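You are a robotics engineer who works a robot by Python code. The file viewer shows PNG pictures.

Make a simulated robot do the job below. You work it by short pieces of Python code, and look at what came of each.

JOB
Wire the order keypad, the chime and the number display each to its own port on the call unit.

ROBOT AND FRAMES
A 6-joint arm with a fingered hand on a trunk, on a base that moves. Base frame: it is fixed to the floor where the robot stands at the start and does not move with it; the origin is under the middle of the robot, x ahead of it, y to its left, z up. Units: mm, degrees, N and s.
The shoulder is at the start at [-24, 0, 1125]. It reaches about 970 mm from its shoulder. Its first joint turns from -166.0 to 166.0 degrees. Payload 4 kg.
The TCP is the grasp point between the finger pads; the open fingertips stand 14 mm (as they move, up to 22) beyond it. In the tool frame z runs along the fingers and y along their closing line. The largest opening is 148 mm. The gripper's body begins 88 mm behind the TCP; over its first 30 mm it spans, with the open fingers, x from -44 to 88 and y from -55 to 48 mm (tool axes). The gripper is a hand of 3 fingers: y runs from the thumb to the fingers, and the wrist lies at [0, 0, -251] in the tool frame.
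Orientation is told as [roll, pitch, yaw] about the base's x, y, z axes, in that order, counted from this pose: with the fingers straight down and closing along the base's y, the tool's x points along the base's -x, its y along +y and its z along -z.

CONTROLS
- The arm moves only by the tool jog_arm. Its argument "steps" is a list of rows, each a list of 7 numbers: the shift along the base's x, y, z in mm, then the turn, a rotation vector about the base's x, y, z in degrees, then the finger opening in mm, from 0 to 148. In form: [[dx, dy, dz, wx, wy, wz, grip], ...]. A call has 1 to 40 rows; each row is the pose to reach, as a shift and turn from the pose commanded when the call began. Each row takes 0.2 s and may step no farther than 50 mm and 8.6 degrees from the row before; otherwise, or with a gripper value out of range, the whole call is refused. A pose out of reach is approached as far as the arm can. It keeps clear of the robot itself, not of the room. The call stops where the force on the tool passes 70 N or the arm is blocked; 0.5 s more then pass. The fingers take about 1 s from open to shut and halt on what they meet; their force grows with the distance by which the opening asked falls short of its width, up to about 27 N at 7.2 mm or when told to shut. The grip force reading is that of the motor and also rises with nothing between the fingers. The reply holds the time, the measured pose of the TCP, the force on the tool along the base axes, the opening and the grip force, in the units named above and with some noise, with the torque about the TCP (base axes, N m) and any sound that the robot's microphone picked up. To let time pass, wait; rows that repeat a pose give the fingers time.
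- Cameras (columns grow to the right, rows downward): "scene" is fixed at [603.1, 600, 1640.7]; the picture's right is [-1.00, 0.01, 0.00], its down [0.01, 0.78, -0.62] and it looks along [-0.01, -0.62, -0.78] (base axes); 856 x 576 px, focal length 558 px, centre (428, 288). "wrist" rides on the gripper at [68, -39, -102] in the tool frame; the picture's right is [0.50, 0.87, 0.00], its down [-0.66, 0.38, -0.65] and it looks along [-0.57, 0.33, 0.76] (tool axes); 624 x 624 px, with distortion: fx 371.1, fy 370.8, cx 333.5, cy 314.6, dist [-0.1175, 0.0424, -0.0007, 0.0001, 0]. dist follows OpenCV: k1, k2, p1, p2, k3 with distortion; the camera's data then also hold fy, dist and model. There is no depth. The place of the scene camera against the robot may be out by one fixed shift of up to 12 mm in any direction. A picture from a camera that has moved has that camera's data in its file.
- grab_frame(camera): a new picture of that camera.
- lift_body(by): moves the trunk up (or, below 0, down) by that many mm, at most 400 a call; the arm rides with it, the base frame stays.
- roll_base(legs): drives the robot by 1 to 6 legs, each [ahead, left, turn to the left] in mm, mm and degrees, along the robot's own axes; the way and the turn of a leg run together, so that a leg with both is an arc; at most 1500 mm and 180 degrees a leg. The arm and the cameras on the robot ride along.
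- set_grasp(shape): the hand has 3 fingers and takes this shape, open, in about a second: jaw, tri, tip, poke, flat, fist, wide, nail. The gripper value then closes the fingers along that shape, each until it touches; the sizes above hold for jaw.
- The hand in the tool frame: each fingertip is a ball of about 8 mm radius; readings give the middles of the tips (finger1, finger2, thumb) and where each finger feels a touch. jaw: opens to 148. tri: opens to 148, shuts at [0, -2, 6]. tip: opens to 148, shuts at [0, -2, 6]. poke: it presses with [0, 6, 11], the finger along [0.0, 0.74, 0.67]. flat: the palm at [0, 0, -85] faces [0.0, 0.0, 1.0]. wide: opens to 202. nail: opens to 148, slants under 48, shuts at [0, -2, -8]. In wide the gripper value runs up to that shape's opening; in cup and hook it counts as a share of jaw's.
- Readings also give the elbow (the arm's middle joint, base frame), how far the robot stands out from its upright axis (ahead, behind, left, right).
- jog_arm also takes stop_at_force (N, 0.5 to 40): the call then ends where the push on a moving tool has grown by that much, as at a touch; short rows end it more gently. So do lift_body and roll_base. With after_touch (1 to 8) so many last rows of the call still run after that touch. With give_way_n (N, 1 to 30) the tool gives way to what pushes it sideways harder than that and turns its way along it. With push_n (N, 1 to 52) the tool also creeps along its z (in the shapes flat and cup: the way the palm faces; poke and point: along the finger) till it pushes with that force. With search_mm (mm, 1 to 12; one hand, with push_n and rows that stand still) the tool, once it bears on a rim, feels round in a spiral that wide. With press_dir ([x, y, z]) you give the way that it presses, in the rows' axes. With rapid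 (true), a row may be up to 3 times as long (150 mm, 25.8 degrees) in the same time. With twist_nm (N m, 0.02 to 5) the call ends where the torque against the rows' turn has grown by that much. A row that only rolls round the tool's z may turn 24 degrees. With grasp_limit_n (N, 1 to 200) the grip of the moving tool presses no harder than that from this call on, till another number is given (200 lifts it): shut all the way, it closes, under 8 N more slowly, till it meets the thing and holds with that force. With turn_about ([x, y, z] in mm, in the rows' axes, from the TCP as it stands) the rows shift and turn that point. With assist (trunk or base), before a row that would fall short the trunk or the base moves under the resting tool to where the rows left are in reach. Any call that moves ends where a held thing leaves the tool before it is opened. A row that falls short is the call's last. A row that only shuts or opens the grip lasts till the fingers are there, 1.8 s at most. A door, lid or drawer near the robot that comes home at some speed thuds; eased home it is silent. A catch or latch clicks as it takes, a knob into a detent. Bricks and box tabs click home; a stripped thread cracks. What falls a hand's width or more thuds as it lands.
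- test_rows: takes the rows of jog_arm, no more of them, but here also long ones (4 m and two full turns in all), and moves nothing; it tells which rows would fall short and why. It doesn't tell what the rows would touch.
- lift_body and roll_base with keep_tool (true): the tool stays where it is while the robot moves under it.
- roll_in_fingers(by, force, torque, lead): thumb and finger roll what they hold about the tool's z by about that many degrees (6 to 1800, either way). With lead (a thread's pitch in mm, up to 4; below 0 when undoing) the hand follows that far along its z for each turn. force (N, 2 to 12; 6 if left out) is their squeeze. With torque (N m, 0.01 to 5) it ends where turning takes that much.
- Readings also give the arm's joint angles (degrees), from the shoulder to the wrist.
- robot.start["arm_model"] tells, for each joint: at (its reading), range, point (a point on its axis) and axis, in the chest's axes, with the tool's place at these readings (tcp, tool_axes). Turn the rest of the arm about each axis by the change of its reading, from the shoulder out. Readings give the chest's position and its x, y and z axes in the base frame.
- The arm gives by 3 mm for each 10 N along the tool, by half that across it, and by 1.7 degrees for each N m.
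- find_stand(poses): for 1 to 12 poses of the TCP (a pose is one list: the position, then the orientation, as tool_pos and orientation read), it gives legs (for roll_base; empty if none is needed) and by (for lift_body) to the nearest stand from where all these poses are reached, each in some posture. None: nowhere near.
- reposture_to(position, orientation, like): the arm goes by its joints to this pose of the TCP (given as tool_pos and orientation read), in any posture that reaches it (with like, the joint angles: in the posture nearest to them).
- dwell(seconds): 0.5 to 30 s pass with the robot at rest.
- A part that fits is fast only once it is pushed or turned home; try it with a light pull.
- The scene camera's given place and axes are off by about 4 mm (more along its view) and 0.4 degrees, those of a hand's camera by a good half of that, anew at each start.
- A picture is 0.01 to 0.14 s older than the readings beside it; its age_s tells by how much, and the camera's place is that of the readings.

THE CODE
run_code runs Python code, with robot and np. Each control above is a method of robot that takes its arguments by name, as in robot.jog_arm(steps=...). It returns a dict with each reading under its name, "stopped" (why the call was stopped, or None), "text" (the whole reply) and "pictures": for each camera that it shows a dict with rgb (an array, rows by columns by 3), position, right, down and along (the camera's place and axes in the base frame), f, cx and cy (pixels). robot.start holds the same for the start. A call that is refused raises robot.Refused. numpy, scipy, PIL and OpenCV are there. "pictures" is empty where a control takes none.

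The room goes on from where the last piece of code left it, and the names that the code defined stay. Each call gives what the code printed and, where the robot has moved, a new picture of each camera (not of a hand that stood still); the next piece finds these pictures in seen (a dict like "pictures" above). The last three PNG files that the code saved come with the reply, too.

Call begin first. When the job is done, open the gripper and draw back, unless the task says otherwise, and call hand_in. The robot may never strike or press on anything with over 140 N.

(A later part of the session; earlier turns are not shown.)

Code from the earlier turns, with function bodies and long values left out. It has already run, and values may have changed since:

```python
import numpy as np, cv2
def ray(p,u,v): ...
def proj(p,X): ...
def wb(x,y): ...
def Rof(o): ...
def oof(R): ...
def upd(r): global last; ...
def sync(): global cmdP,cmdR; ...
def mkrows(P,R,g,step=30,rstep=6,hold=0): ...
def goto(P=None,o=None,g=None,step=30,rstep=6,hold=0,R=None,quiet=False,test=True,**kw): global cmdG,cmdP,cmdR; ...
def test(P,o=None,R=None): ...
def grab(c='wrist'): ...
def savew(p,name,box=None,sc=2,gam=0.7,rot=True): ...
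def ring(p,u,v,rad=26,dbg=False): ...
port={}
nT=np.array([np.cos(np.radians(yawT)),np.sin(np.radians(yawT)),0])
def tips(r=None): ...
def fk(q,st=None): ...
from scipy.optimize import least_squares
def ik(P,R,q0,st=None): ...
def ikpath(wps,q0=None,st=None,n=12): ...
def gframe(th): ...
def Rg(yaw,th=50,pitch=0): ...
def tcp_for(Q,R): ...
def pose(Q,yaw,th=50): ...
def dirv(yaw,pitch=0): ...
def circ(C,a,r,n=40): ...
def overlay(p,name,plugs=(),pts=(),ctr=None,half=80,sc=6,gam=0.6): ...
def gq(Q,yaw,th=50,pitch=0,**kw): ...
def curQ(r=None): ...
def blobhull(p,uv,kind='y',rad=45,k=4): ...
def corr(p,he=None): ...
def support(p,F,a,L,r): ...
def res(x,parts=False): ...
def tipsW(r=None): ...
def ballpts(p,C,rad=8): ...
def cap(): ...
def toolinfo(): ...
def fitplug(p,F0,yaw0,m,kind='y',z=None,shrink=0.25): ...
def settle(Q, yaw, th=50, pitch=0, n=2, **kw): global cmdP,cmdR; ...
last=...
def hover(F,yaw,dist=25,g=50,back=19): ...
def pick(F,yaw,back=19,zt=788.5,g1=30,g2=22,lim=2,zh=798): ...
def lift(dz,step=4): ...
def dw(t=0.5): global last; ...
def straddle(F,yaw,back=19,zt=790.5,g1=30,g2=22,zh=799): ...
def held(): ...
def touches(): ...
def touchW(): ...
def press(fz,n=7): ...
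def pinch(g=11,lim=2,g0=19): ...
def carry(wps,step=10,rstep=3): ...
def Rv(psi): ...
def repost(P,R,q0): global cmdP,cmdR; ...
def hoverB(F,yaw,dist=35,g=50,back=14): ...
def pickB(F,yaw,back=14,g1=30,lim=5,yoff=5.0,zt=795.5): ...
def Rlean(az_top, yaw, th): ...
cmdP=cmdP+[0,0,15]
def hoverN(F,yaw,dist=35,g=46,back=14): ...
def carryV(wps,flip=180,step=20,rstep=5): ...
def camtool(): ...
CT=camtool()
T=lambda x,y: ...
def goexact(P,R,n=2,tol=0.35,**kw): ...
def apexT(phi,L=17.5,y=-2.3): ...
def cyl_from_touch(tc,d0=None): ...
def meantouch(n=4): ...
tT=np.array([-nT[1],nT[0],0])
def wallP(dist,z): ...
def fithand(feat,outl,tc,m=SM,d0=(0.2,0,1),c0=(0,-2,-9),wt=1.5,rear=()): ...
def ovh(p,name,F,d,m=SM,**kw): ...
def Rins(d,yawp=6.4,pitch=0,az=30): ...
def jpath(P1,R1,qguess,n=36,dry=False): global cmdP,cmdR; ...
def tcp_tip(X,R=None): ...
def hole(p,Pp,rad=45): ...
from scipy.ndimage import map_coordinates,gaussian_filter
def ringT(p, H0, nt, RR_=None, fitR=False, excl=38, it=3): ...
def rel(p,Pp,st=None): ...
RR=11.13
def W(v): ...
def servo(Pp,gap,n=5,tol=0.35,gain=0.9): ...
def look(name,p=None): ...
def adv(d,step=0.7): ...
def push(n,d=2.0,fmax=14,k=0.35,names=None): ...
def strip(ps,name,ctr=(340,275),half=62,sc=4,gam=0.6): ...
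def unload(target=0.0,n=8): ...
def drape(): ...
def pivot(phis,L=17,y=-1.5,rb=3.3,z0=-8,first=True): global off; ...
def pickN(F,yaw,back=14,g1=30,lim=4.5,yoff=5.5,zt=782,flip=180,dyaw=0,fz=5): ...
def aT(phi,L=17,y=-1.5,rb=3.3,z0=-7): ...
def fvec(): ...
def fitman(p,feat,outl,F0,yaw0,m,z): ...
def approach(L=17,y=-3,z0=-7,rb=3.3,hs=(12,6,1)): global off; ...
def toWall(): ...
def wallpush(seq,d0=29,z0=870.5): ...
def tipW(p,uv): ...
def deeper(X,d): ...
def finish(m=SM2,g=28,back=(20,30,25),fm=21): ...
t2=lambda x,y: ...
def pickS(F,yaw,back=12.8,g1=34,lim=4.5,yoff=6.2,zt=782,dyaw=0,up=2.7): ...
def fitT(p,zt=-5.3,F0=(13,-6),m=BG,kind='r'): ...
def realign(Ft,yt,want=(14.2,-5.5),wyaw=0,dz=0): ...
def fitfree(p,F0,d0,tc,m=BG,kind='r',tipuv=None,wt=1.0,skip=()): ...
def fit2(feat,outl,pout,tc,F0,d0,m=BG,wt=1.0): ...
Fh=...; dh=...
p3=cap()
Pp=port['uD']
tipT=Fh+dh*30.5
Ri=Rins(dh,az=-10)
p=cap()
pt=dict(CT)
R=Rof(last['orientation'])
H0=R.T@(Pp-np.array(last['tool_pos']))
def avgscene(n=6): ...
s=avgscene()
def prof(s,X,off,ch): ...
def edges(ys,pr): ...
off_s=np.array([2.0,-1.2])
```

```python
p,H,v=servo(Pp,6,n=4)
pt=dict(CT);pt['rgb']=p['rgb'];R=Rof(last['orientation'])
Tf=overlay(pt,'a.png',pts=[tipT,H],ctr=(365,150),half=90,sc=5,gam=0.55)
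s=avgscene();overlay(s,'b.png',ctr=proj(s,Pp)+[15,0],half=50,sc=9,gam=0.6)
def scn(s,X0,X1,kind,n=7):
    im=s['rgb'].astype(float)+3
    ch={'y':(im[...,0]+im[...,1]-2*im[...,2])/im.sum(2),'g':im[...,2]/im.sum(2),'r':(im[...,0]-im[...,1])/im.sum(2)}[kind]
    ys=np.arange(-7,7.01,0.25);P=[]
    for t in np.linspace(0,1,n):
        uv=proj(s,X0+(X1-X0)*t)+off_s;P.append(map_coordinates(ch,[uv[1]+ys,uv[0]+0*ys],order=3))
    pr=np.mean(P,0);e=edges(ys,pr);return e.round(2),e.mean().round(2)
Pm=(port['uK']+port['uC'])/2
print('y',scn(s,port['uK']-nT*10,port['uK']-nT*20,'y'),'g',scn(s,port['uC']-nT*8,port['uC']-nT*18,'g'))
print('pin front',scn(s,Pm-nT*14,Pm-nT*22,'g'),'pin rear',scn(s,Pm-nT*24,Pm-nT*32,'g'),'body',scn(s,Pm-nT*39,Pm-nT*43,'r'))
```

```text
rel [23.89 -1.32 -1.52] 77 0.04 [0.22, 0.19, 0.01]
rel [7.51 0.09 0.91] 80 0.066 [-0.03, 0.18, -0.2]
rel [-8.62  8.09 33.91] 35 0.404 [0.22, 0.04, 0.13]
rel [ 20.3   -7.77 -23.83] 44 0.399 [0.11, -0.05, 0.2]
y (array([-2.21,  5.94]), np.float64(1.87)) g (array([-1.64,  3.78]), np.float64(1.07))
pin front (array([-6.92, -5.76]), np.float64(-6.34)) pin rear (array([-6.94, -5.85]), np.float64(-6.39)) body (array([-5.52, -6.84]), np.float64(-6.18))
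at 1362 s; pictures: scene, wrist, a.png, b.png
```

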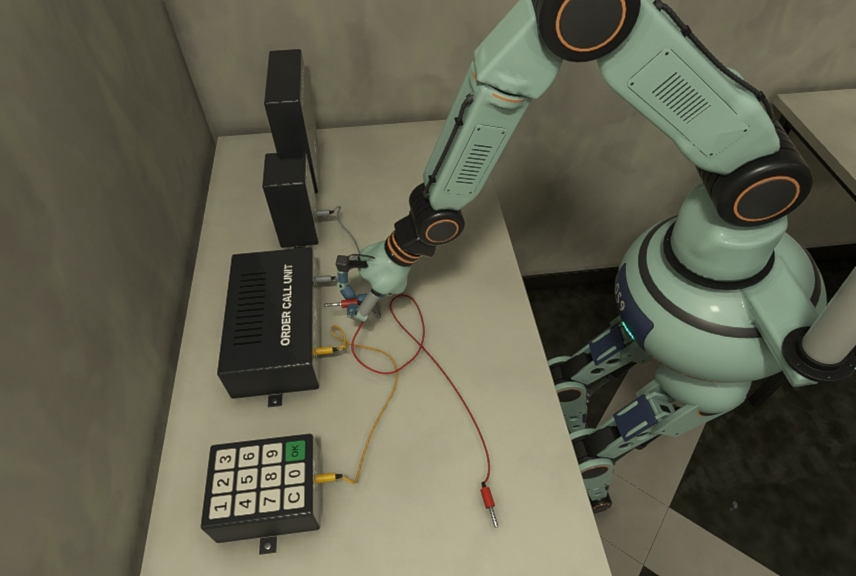

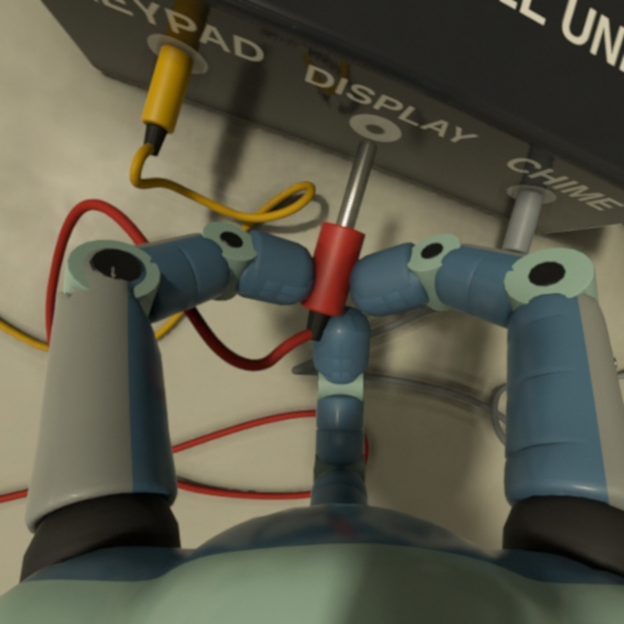

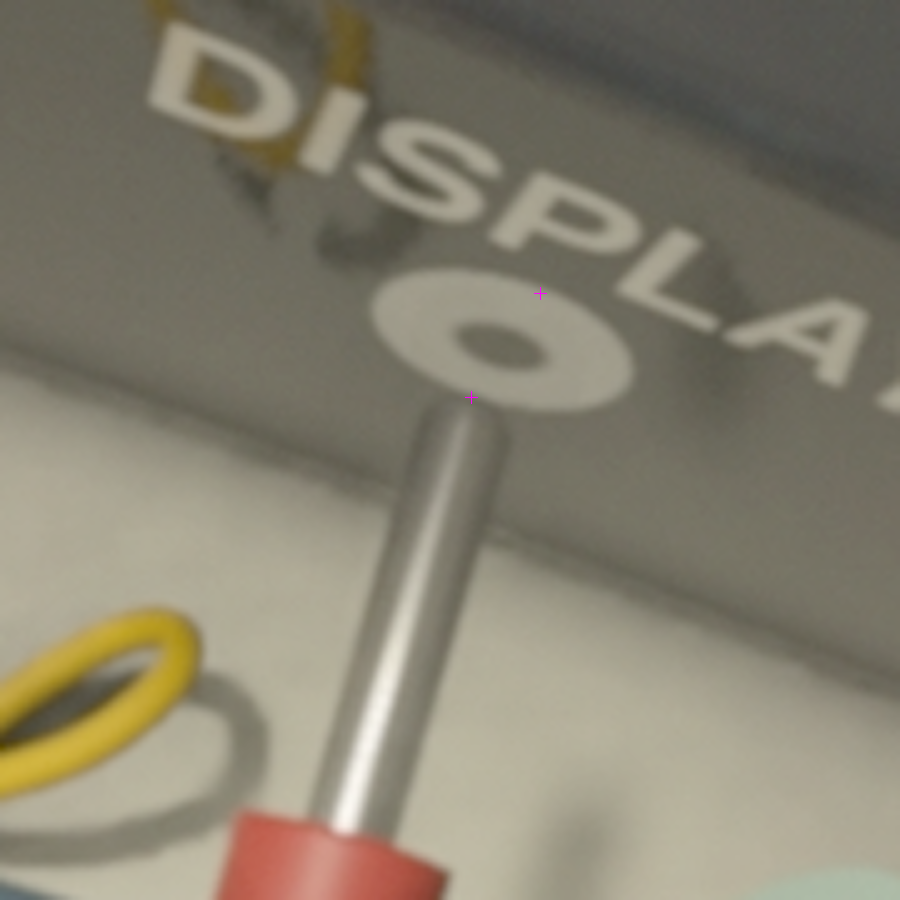

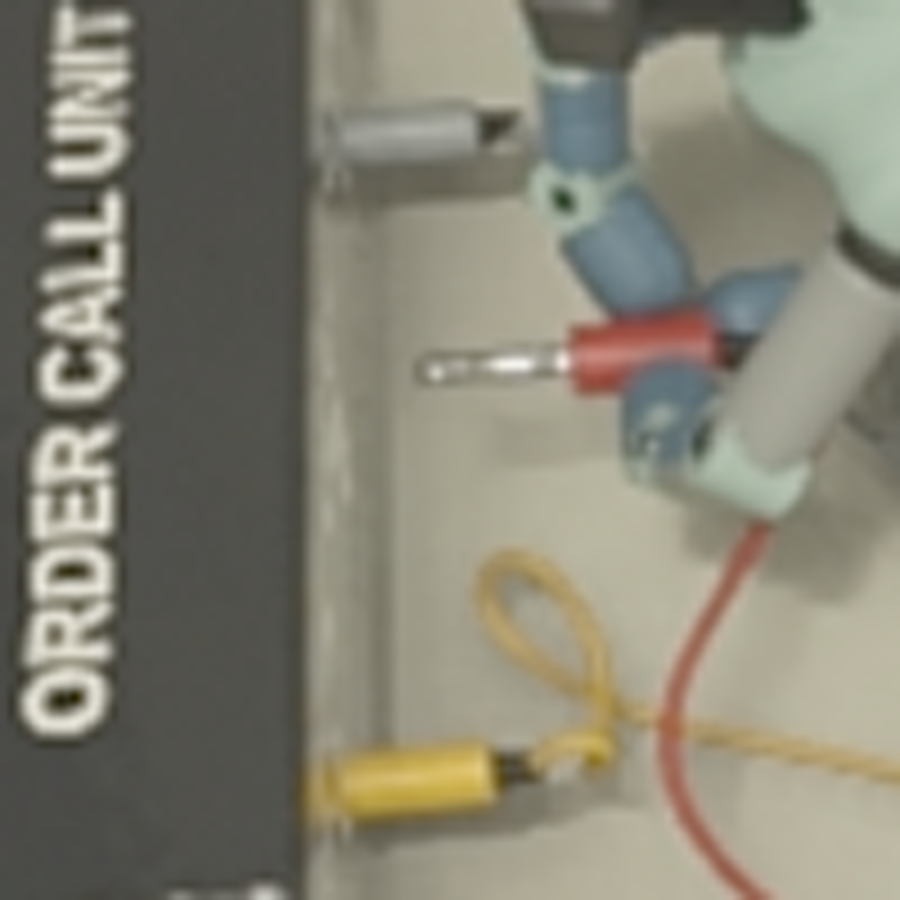

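```python
def ringT2(p,H0,nt,excl=38,blob=True):
    g=gaussian_filter(p['rgb'].astype(float).mean(2),0.7);H=np.array(H0,float)
    e1=np.cross(nt,[0.3,0.9,0.1]);e1/=np.linalg.norm(e1);e2=np.cross(nt,e1)
    ts=np.linspace(0,2*np.pi,90,endpoint=False);U=np.cos(ts)[:,None]*e1+np.sin(ts)[:,None]*e2
    dn=proj(CT,H-nt*10)-proj(CT,H);dn/=np.linalg.norm(dn)
    c=proj(CT,H);Q=proj(CT,H+RR*U);V=Q-c;keep=np.degrees(np.arccos(np.clip((V/np.linalg.norm(V,axis=1)[:,None])@dn,-1,1)))>=excl
    A=proj(CT,H+(RR-1.6)*U[keep]);B=proj(CT,H+(RR+1.8)*U[keep]);best=None
    for du in range(-14,15):
        for dv in range(-14,15):
            sc=np.percentile(map_coordinates(g,[A[:,1]+dv,A[:,0]+du],order=1)-map_coordinates(g,[B[:,1]+dv,B[:,0]+du],order=1),25)
            if best is None or sc>best[0]:best=(sc,du,dv)
    o,v=ray(CT,*(c+best[1:]));H=o+v/np.linalg.norm(v)*np.linalg.norm(H-o)
    for k in range(3):
        Q=proj(CT,H+RR*U);Tn=np.roll(Q,-1,0)-np.roll(Q,1,0);N=np.c_[Tn[:,1],-Tn[:,0]];N/=np.linalg.norm(N,axis=1)[:,None];N*=np.sign(((Q-Q.mean(0))*N).sum(1))[:,None]
        pts=[];idx=[]
        for j in np.where(keep)[0]:
            q,v=Q[j],N[j];s=np.arange(-3,3,0.2);pr=map_coordinates(g,[q[1]+s*v[1],q[0]+s*v[0]],order=1)
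            d=np.convolve(np.gradient(pr),np.ones(5)/5,'same');i=np.argmin(d[2:-2])+2
            if d[i]<-0.6:
                ww=np.clip(-d-0.5*-d[i],0,None)*(np.abs(s-s[i])<1.6);pts.append(q+v*(ww@s)/ww.sum());idx.append(j)
        pts=np.array(pts)
        s_=least_squares(lambda x:((proj(CT,x+RR*U[idx])-pts)*N[idx]).sum(1),H,loss='cauchy',f_scale=0.3);H=s_.x
    return H,len(pts),np.median(np.abs(s_.fun))
def rel(p,Pp,st=None):
    st=st or last;R=Rof(st['orientation']);H0=R.T@(Pp-np.array(st['tool_pos']))
    H,n,e=ringT2(p,H0,R.T@nT);v=R@(H-tipT)
    return H,np.array([v@nT,v@tT,v[2]]),n,e
def relm(n=3):
    o=[rel(cap(),Pp) for i in range(n)]
    return np.mean([x[0] for x in o],0),np.mean([x[1] for x in o],0),min(x[2] for x in o),max(x[3] for x in o),np.std([x[1] for x in o],0)
def servo(Pp,gap,n=5,tol=0.35,gain=0.9,lim=6):
    for i in range(n):
        H,v,k,e,sd=relm();R=Rof(last['orientation']);dv=np.array(last['tool_pos'])+R@H-Pp
        print('rel',v,'sd',sd,k,round(e,3),'port err',dv,last.get('mean force'))
        if e>0.3 or k<45 or np.linalg.norm(dv)>lim:print('bad fit');break
        if abs(v[1])<tol and abs(v[2])<tol and abs(v[0]-gap)<1.2: break
        if i==n-1: break
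        goto(cmdP+W(gain*(v-[gap,0,0])),step=2,hold=3,quiet=True)
    return cap(),H,v
Pp=np.array([800.6,4.9,824.3])
print(relm())
goto(tcp_tip(Pp-nT*14,Ri),step=4,hold=3,quiet=True)
p,H,v=servo(Pp,7,n=3)
pt=dict(CT);pt['rgb']=p['rgb'];R=Rof(last['orientation'])
Tf=overlay(pt,'a.png',pts=[tipT,H],ctr=(365,150),half=90,sc=5,gam=0.55)
s=avgscene();overlay(s,'b.png',ctr=proj(s,Pp)+[15,0],half=50,sc=9,gam=0.6)
print('y',scn(s,port['uK']-nT*10,port['uK']-nT*20,'y'),'g',scn(s,port['uC']-nT*8,port['uC']-nT*18,'g'))
print('pin front',scn(s,Pm-nT*14,Pm-nT*22,'g'),'pin rear',scn(s,Pm-nT*24,Pm-nT*32,'g'),'body',scn(s,Pm-nT*40,Pm-nT*44,'r'))
```

```text
(array([39.73, -4.  , 61.34]), array([ 18.97,  -7.45, -31.7 ]), 80, np.float64(0.10602830044170823), array([0.02, 0.01, 0.04]))
rel [13.74 -0.47  0.31] sd [0.01 0.   0.02] 79 0.108 port err [ 0.32  0.78 -1.5 ] [0.3, 0.28, 0.21]
rel [ 8.75  0.1  -0.58] sd [0.01 0.   0.02] 79 0.084 port err [-0.6   1.19 -1.19] [-0.39, 0.01, -0.38]
rel [ 7.75  0.2  -0.6 ] sd [0.02 0.01 0.03] 80 0.089 port err [ 1.19  0.28 -1.3 ] [0.41, 0.11, 0.31]
y (array([-2.19,  5.92]), np.float64(1.87)) g (array([-1.67,  3.81]), np.float64(1.07))
pin front (array([-0.05,  1.22]), np.float64(0.59)) pin rear (array([-0.18,  1.83]), np.float64(0.82)) body (array([-2.38,  4.75]), np.float64(1.18))
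at 1367 s; pictures: scene, wrist, a.png, b.png
```

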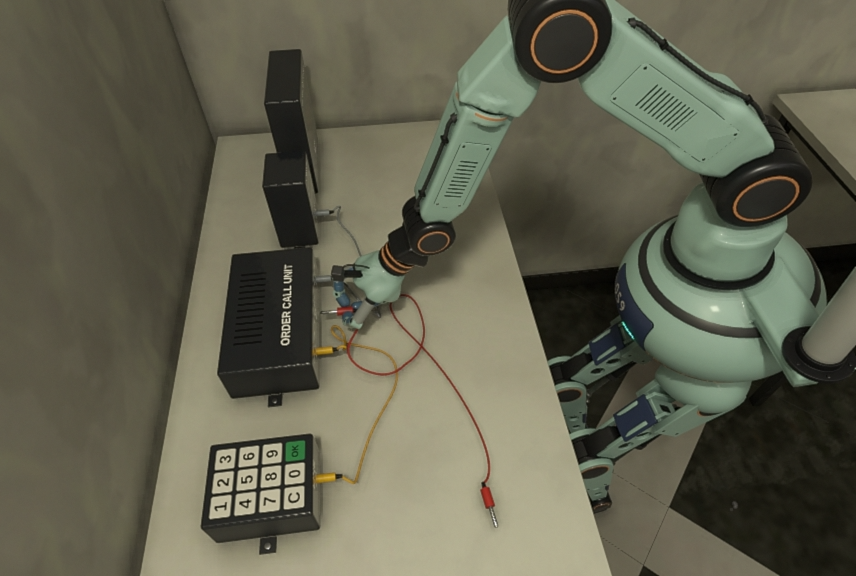

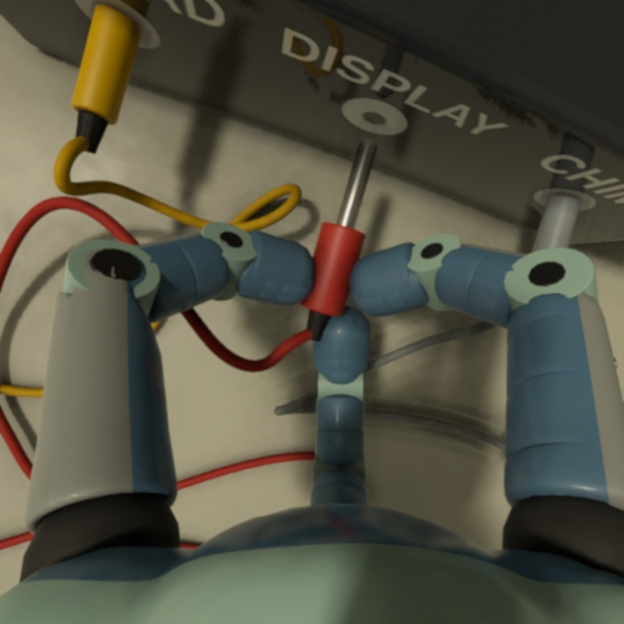

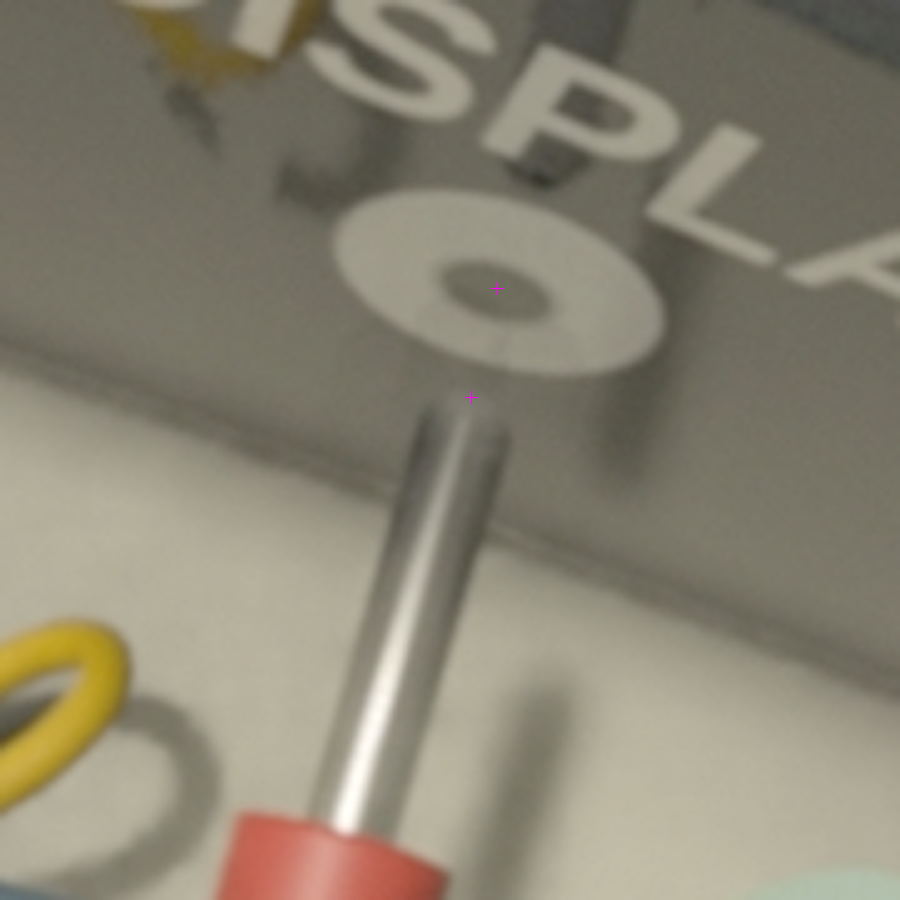

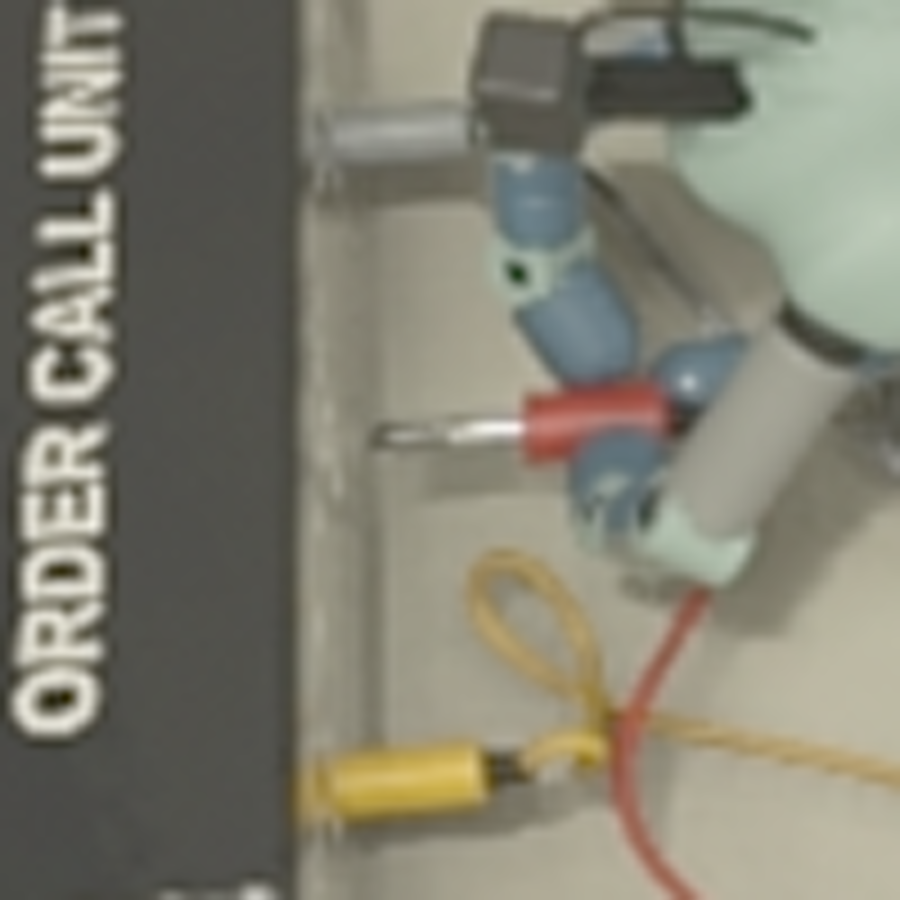

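```python
goto(cmdP+W([3,0.4,0]),step=1,hold=3,quiet=True)
ps=[cap()];print(rel(ps[0],Pp)[1:],fvec())
for d_ in (2.5,2,1.5,1.5,1.5):
    ps.append(adv(d_))
    if -fvec()[0]>1.5:break
strip(ps,'a.png',ctr=(360,190),half=100,sc=3,gam=0.55)
```

```text
(array([ 4.29, -0.01, -0.2 ]), 80, np.float64(0.106427721980895)) [-0.07  0.1  -0.19]
adv 2.5 rel [ 1.06 -0.2  -0.21] 81 F [-0.17 -0.24 -0.48] w 14.6 F 4.4 r [12.7 12.8 17.4] z [-8.9 -9.8 -8.2] None []
adv 2 rel [-0.63 -0.55  0.04] 81 F [ 0.38  0.15 -0.35] w 14.6 F 4.7 r [12.7 12.8 17.4] z [-8.9 -9.8 -8.2] None []
adv 1.5 rel [-1.66 -0.45 -1.01] 81 F [ 0.42 -0.02  0.38] w 14.6 F 4.2 r [12.7 12.8 17.4] z [-8.9 -9.8 -8.2] None []
adv 1.5 rel [-3.48 -1.17 -1.12] 81 F [-0.3  -0.18 -0.34] w 14.6 F 4.8 r [12.7 12.8 17.4] z [-8.9 -9.8 -8.2] None []
adv 1.5 rel [-5.47 -0.9  -0.41] 81 F [ 0.19  0.11 -0.32] w 14.6 F 4.4 r [12.7 12.8 17.4] z [-8.9 -9.  -8.2] None []
at 1375 s; pictures: scene, wrist, a.png
```

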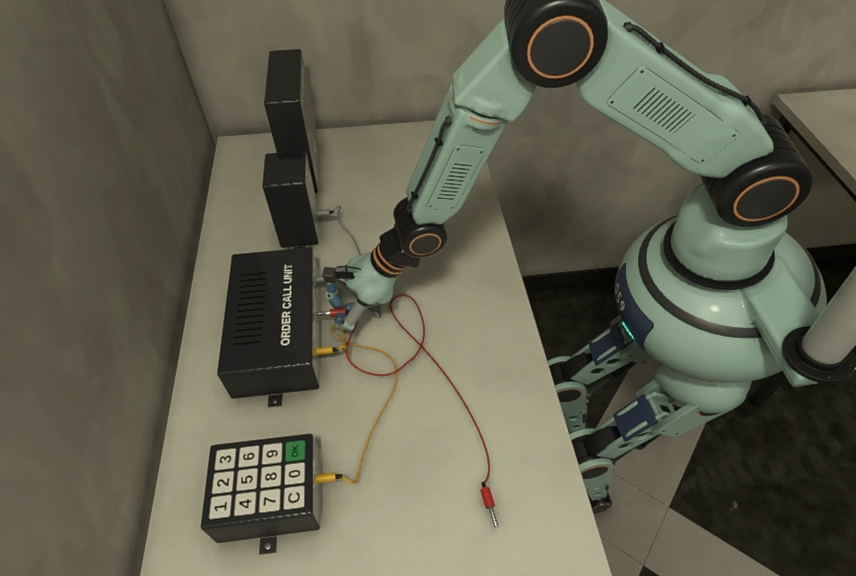

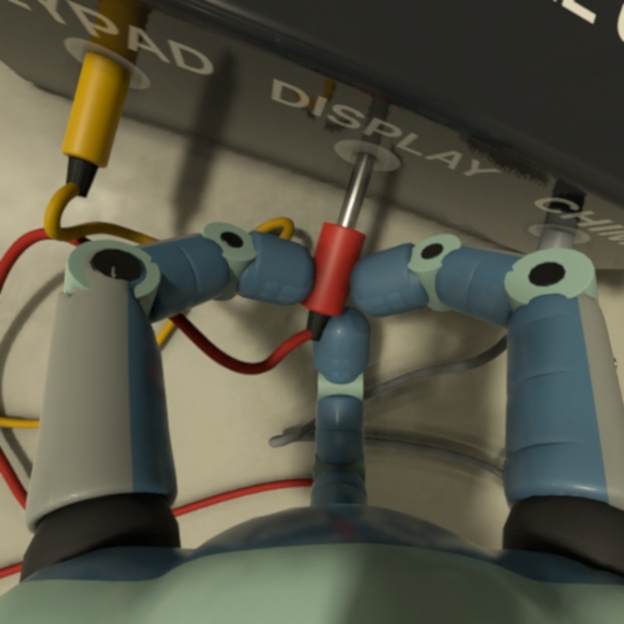

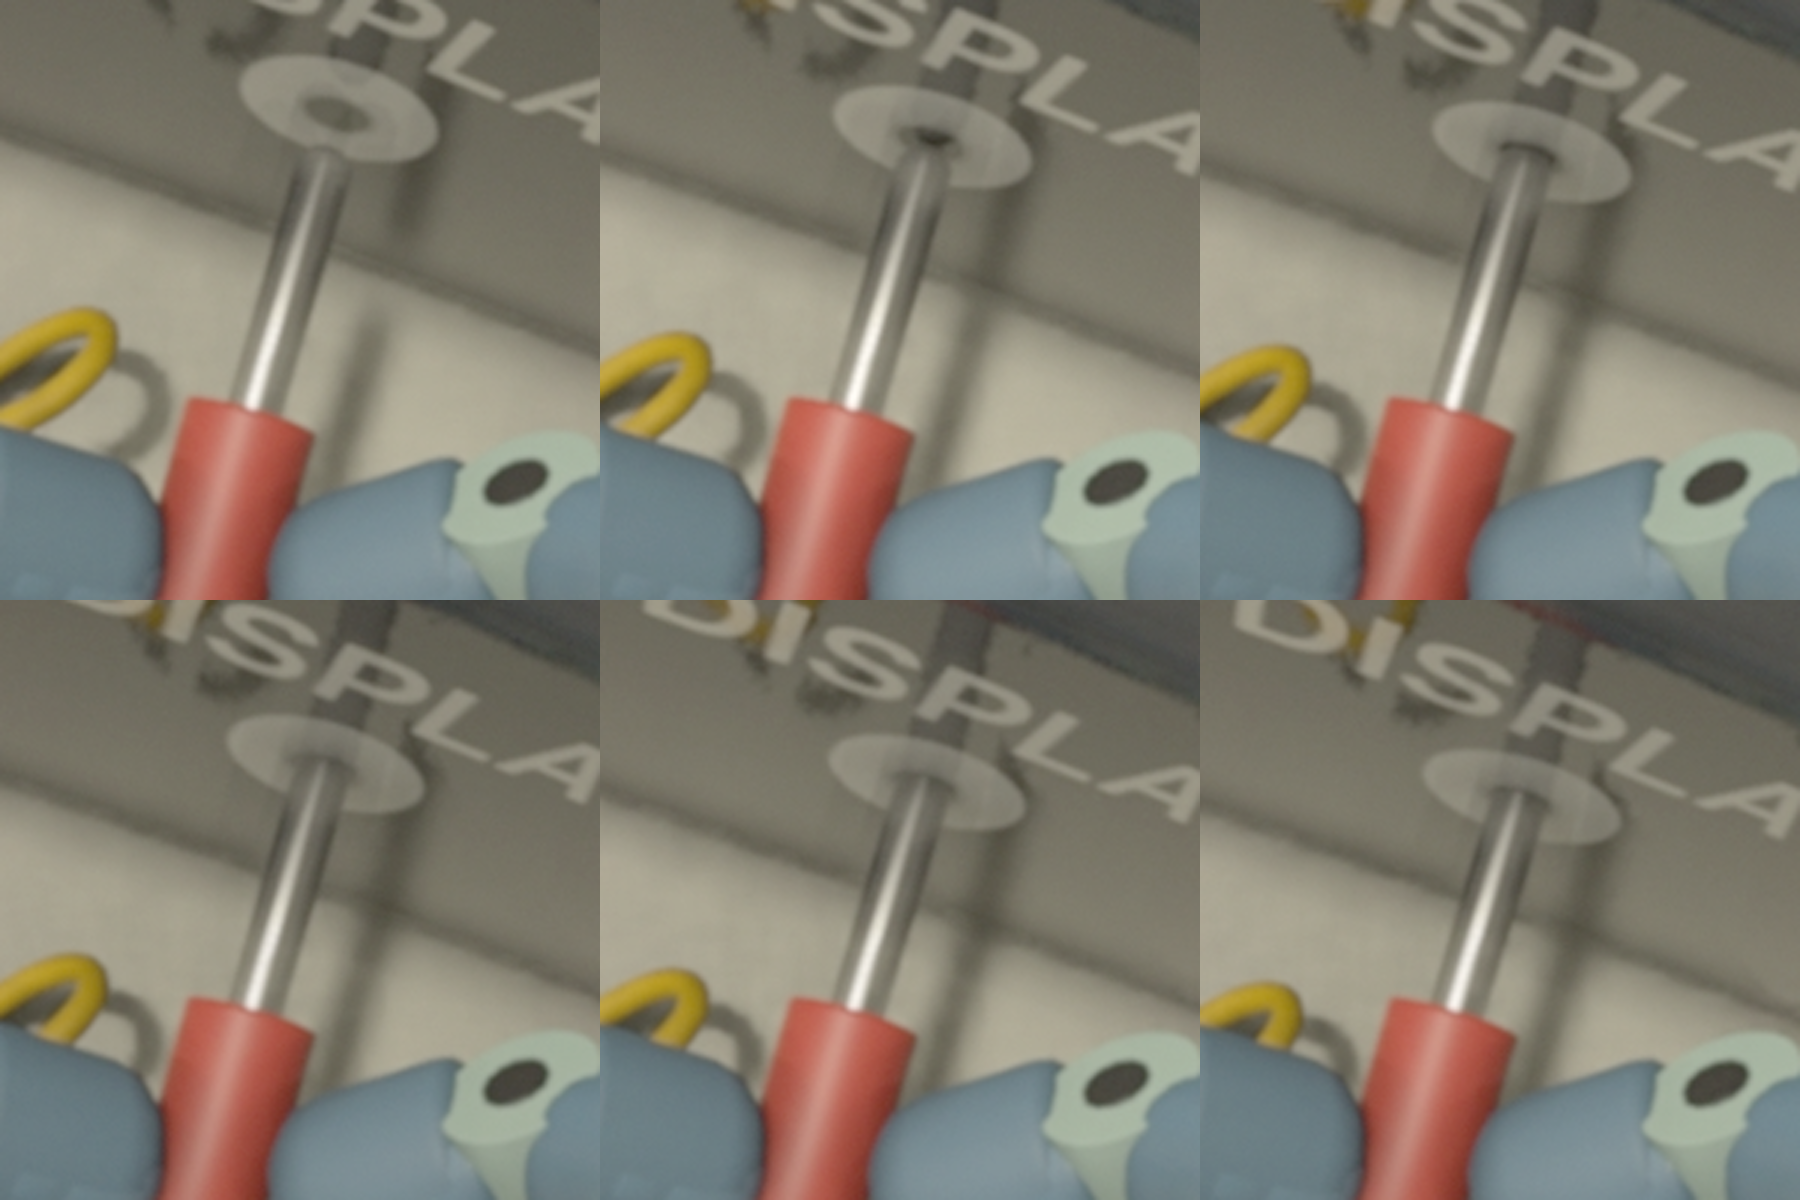

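```python
goto(cmdP+W([1,-0.6,-0.2]),step=1,hold=3,quiet=True)
ps=push(7,d=2.5,fmax=3.5)
print(touches())
strip(ps[-6:],'a.png',ctr=(355,240),half=100,sc=3,gam=0.55)
```

```text
push rel [-8.4  -0.04 -0.77] F [-0.25  0.4  -0.01] pos -41.0 w 14.6 F 4.5 r [12.7 12.8 17.4] z [-8.9 -9.  -8.2] None []
push rel [-9.61 -0.39 -1.67] F [-3.61  0.2   0.45] pos -39.2 w 14.9 F 4.4 r [12.7 12.9 17.4] z [ -8.9 -10.6  -8.2] None []
[[6.5, 2.2, -2.3], [-6.8, 2.9, -7.9], [1.9, -11.4, -3.4]]
at 1379 s; pictures: scene, wrist, a.png
```

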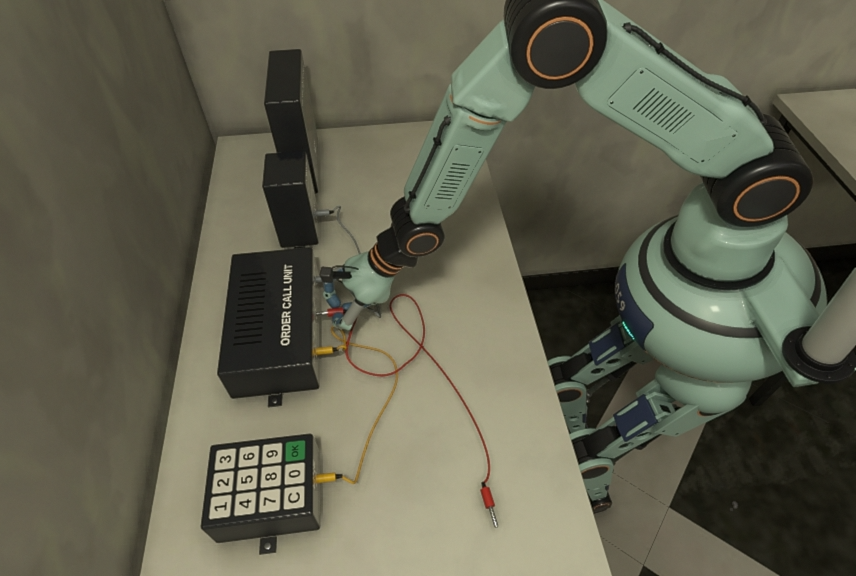

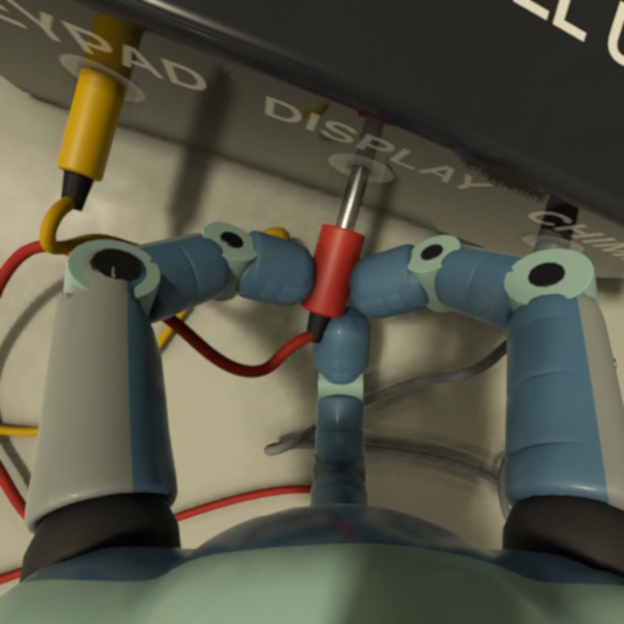

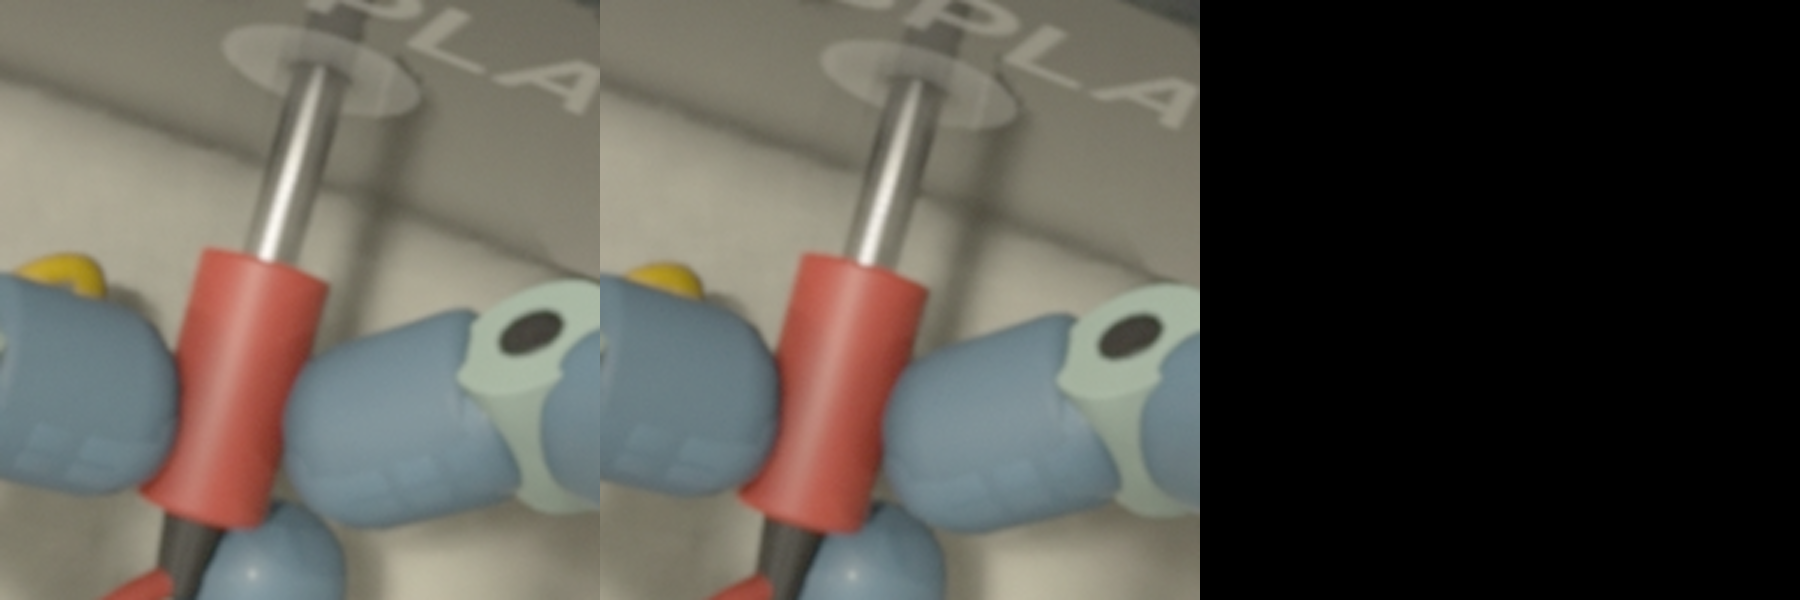

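```python
ps=[cap()]
for lim in (7,10,14):
    goto(hold=4,quiet=True,grasp_limit_n=lim);dw(0.5);print(lim,tips(),touches(),fvec());ps.append(cap())
    if any(t is None for t in touches()):break
strip(ps,'a.png',ctr=(345,250),half=100,sc=3,gam=0.55)
```

```text
7 w 14.7 F 7.3 r [12.7 12.9 17.4] z [ -8.9 -10.6  -8.2] [[6.6, 2.5, -2.1], [-6.6, 2.5, -6.5], [4.1, -12.4, -2.6]] [-3.72  0.62  0.51]
10 w 14.1 F 9.9 r [11.5 12.9 17.4] z [ -9.  -10.6  -8.2] [[7.3, 1.8, -1.1], [-6.8, 2.8, -5.8], [3.5, -12.7, -3.0]] [-2.89  0.68  1.35]
14 w 13.6 F 13.9 r [11.5 12.3 17.4] z [ -9.  -10.5  -8.2] [[6.5, 2.1, -2.2], [-6.8, 2.7, -5.3], [2.8, -11.4, -3.0]] [-3.03  0.35  1.46]
at 1384 s; pictures: scene, wrist, a.png
```

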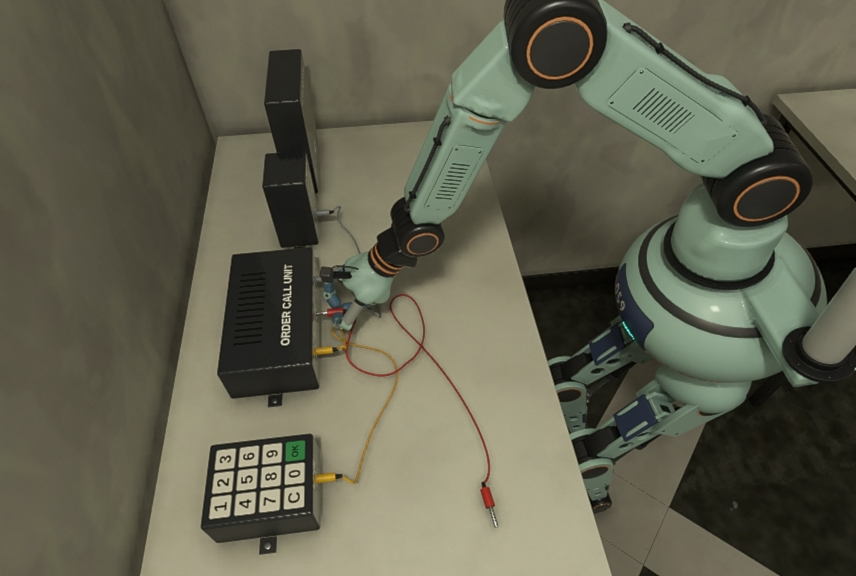

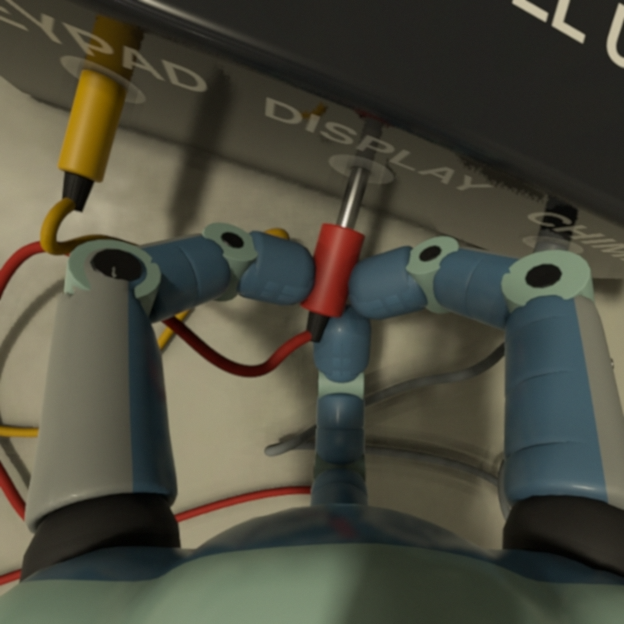

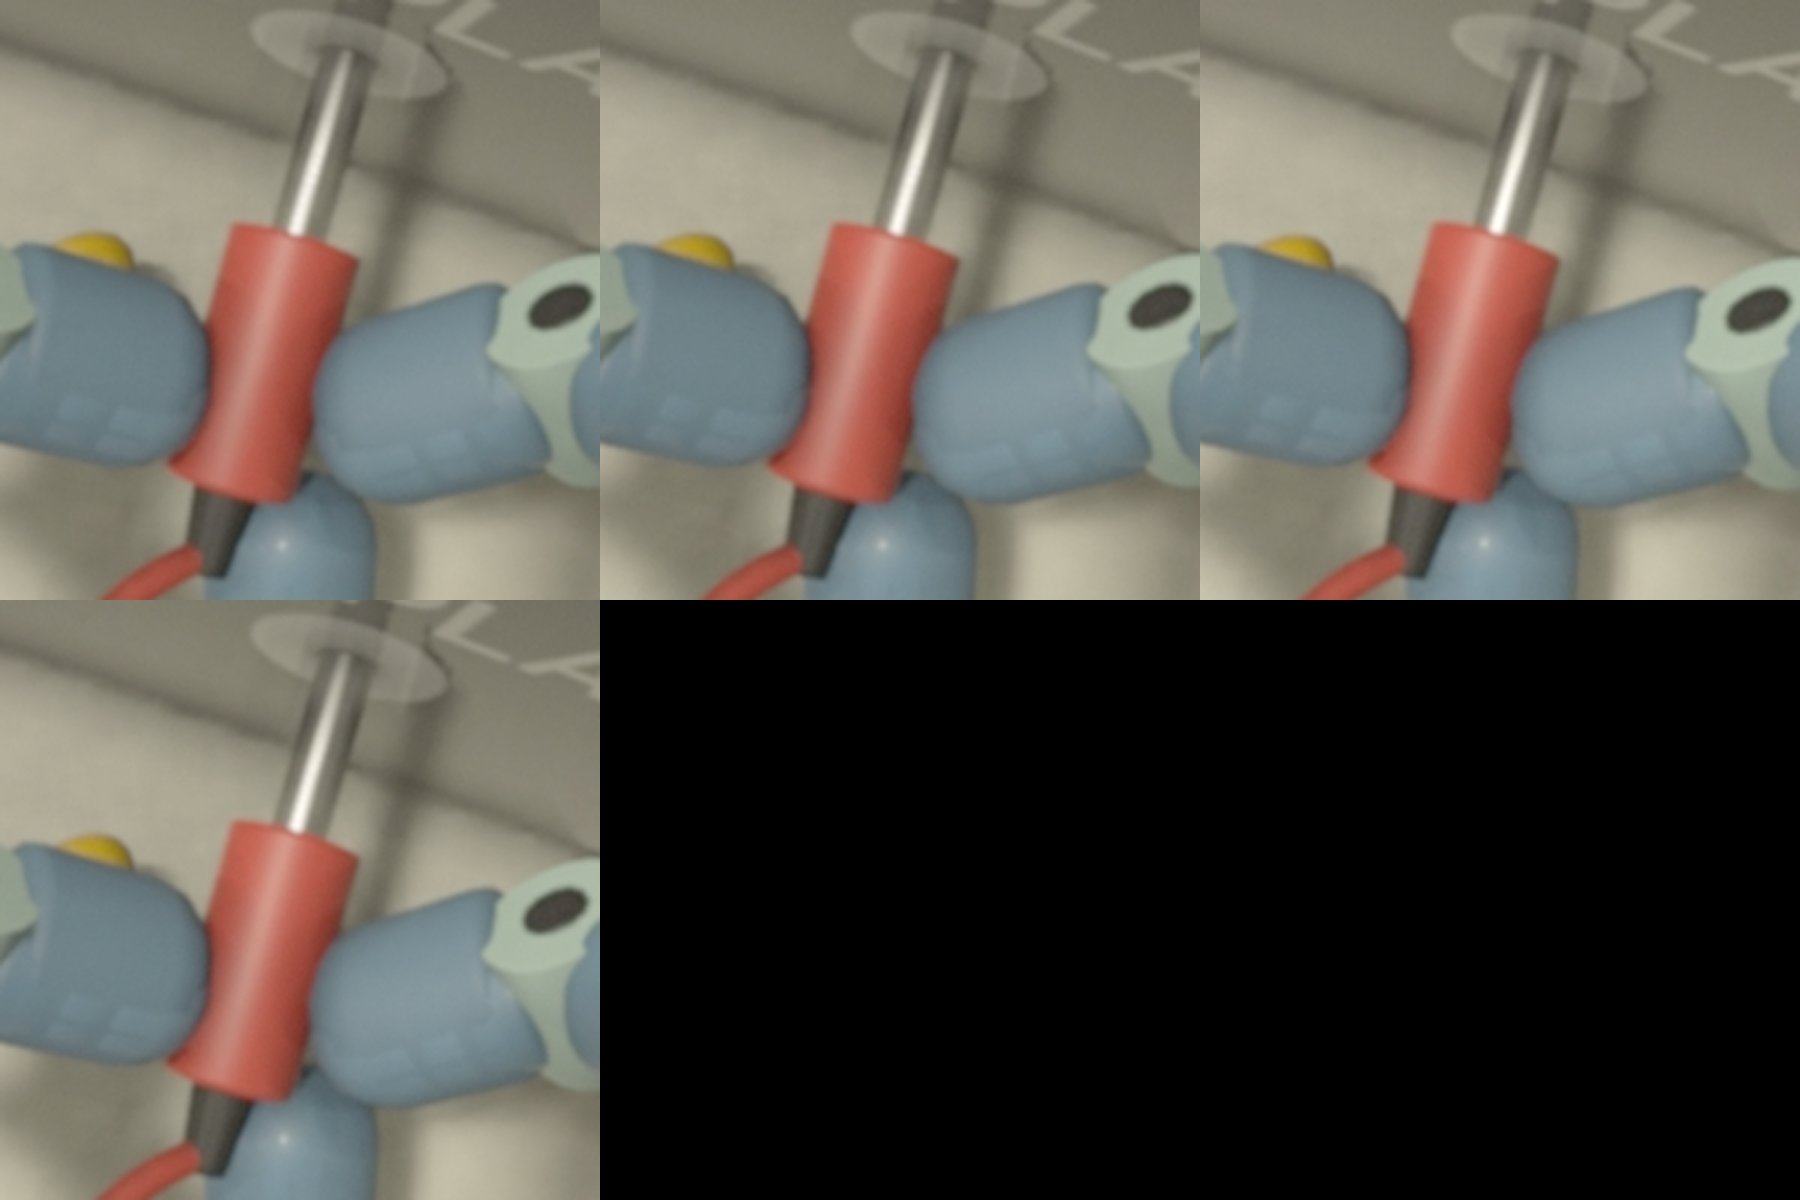

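```python
ps=push(6,d=1.5,fmax=11)
print(touches())
strip(ps[-6:],'a.png',ctr=(345,250),half=100,sc=3,gam=0.55)
```

```text
push rel [-10.93  -0.76  -2.11] F [-4.37  0.09  1.41] pos -37.1 w 13.8 F 13.8 r [11.5 12.3 17.4] z [ -9.  -10.5  -8.2] None []
push rel [-12.35  -0.96  -2.47] F [-4.87  0.11  0.44] pos -36.3 w 13.8 F 13.9 r [11.5 12.3 17.4] z [ -9.  -10.5  -8.2] None []
push rel [-15.23  -0.28  -1.83] F [-3.14 -0.02  0.33] pos -34.6 w 13.7 F 14.1 r [11.5 10.9 17.4] z [ -9.  -10.5  -8.2] None []
push rel [-16.28  -0.63  -2.26] F [-3.15 -0.18  0.39] pos -32.5 w 13.7 F 13.4 r [11.5 10.9 17.4] z [ -9.  -10.5  -8.2] None []
push rel [-17.52  -0.77  -2.45] F [-3.76 -0.61  0.4 ] pos -32.3 w 13.7 F 14.1 r [11.5 10.9 17.4] z [ -9.  -10.5  -8.2] None []
push rel [-18.4   -0.35  -2.4 ] F [-6.44  0.76  0.67] pos -30.9 w 13.7 F 14.2 r [11.5 10.9 17.4] z [ -9.  -10.5  -8.2] None []
[[7.4, 2.1, -1.8], [-6.1, 2.1, -5.8], [3.0, -12.8, -2.3]]
at 1392 s; pictures: scene, wrist, a.png
```

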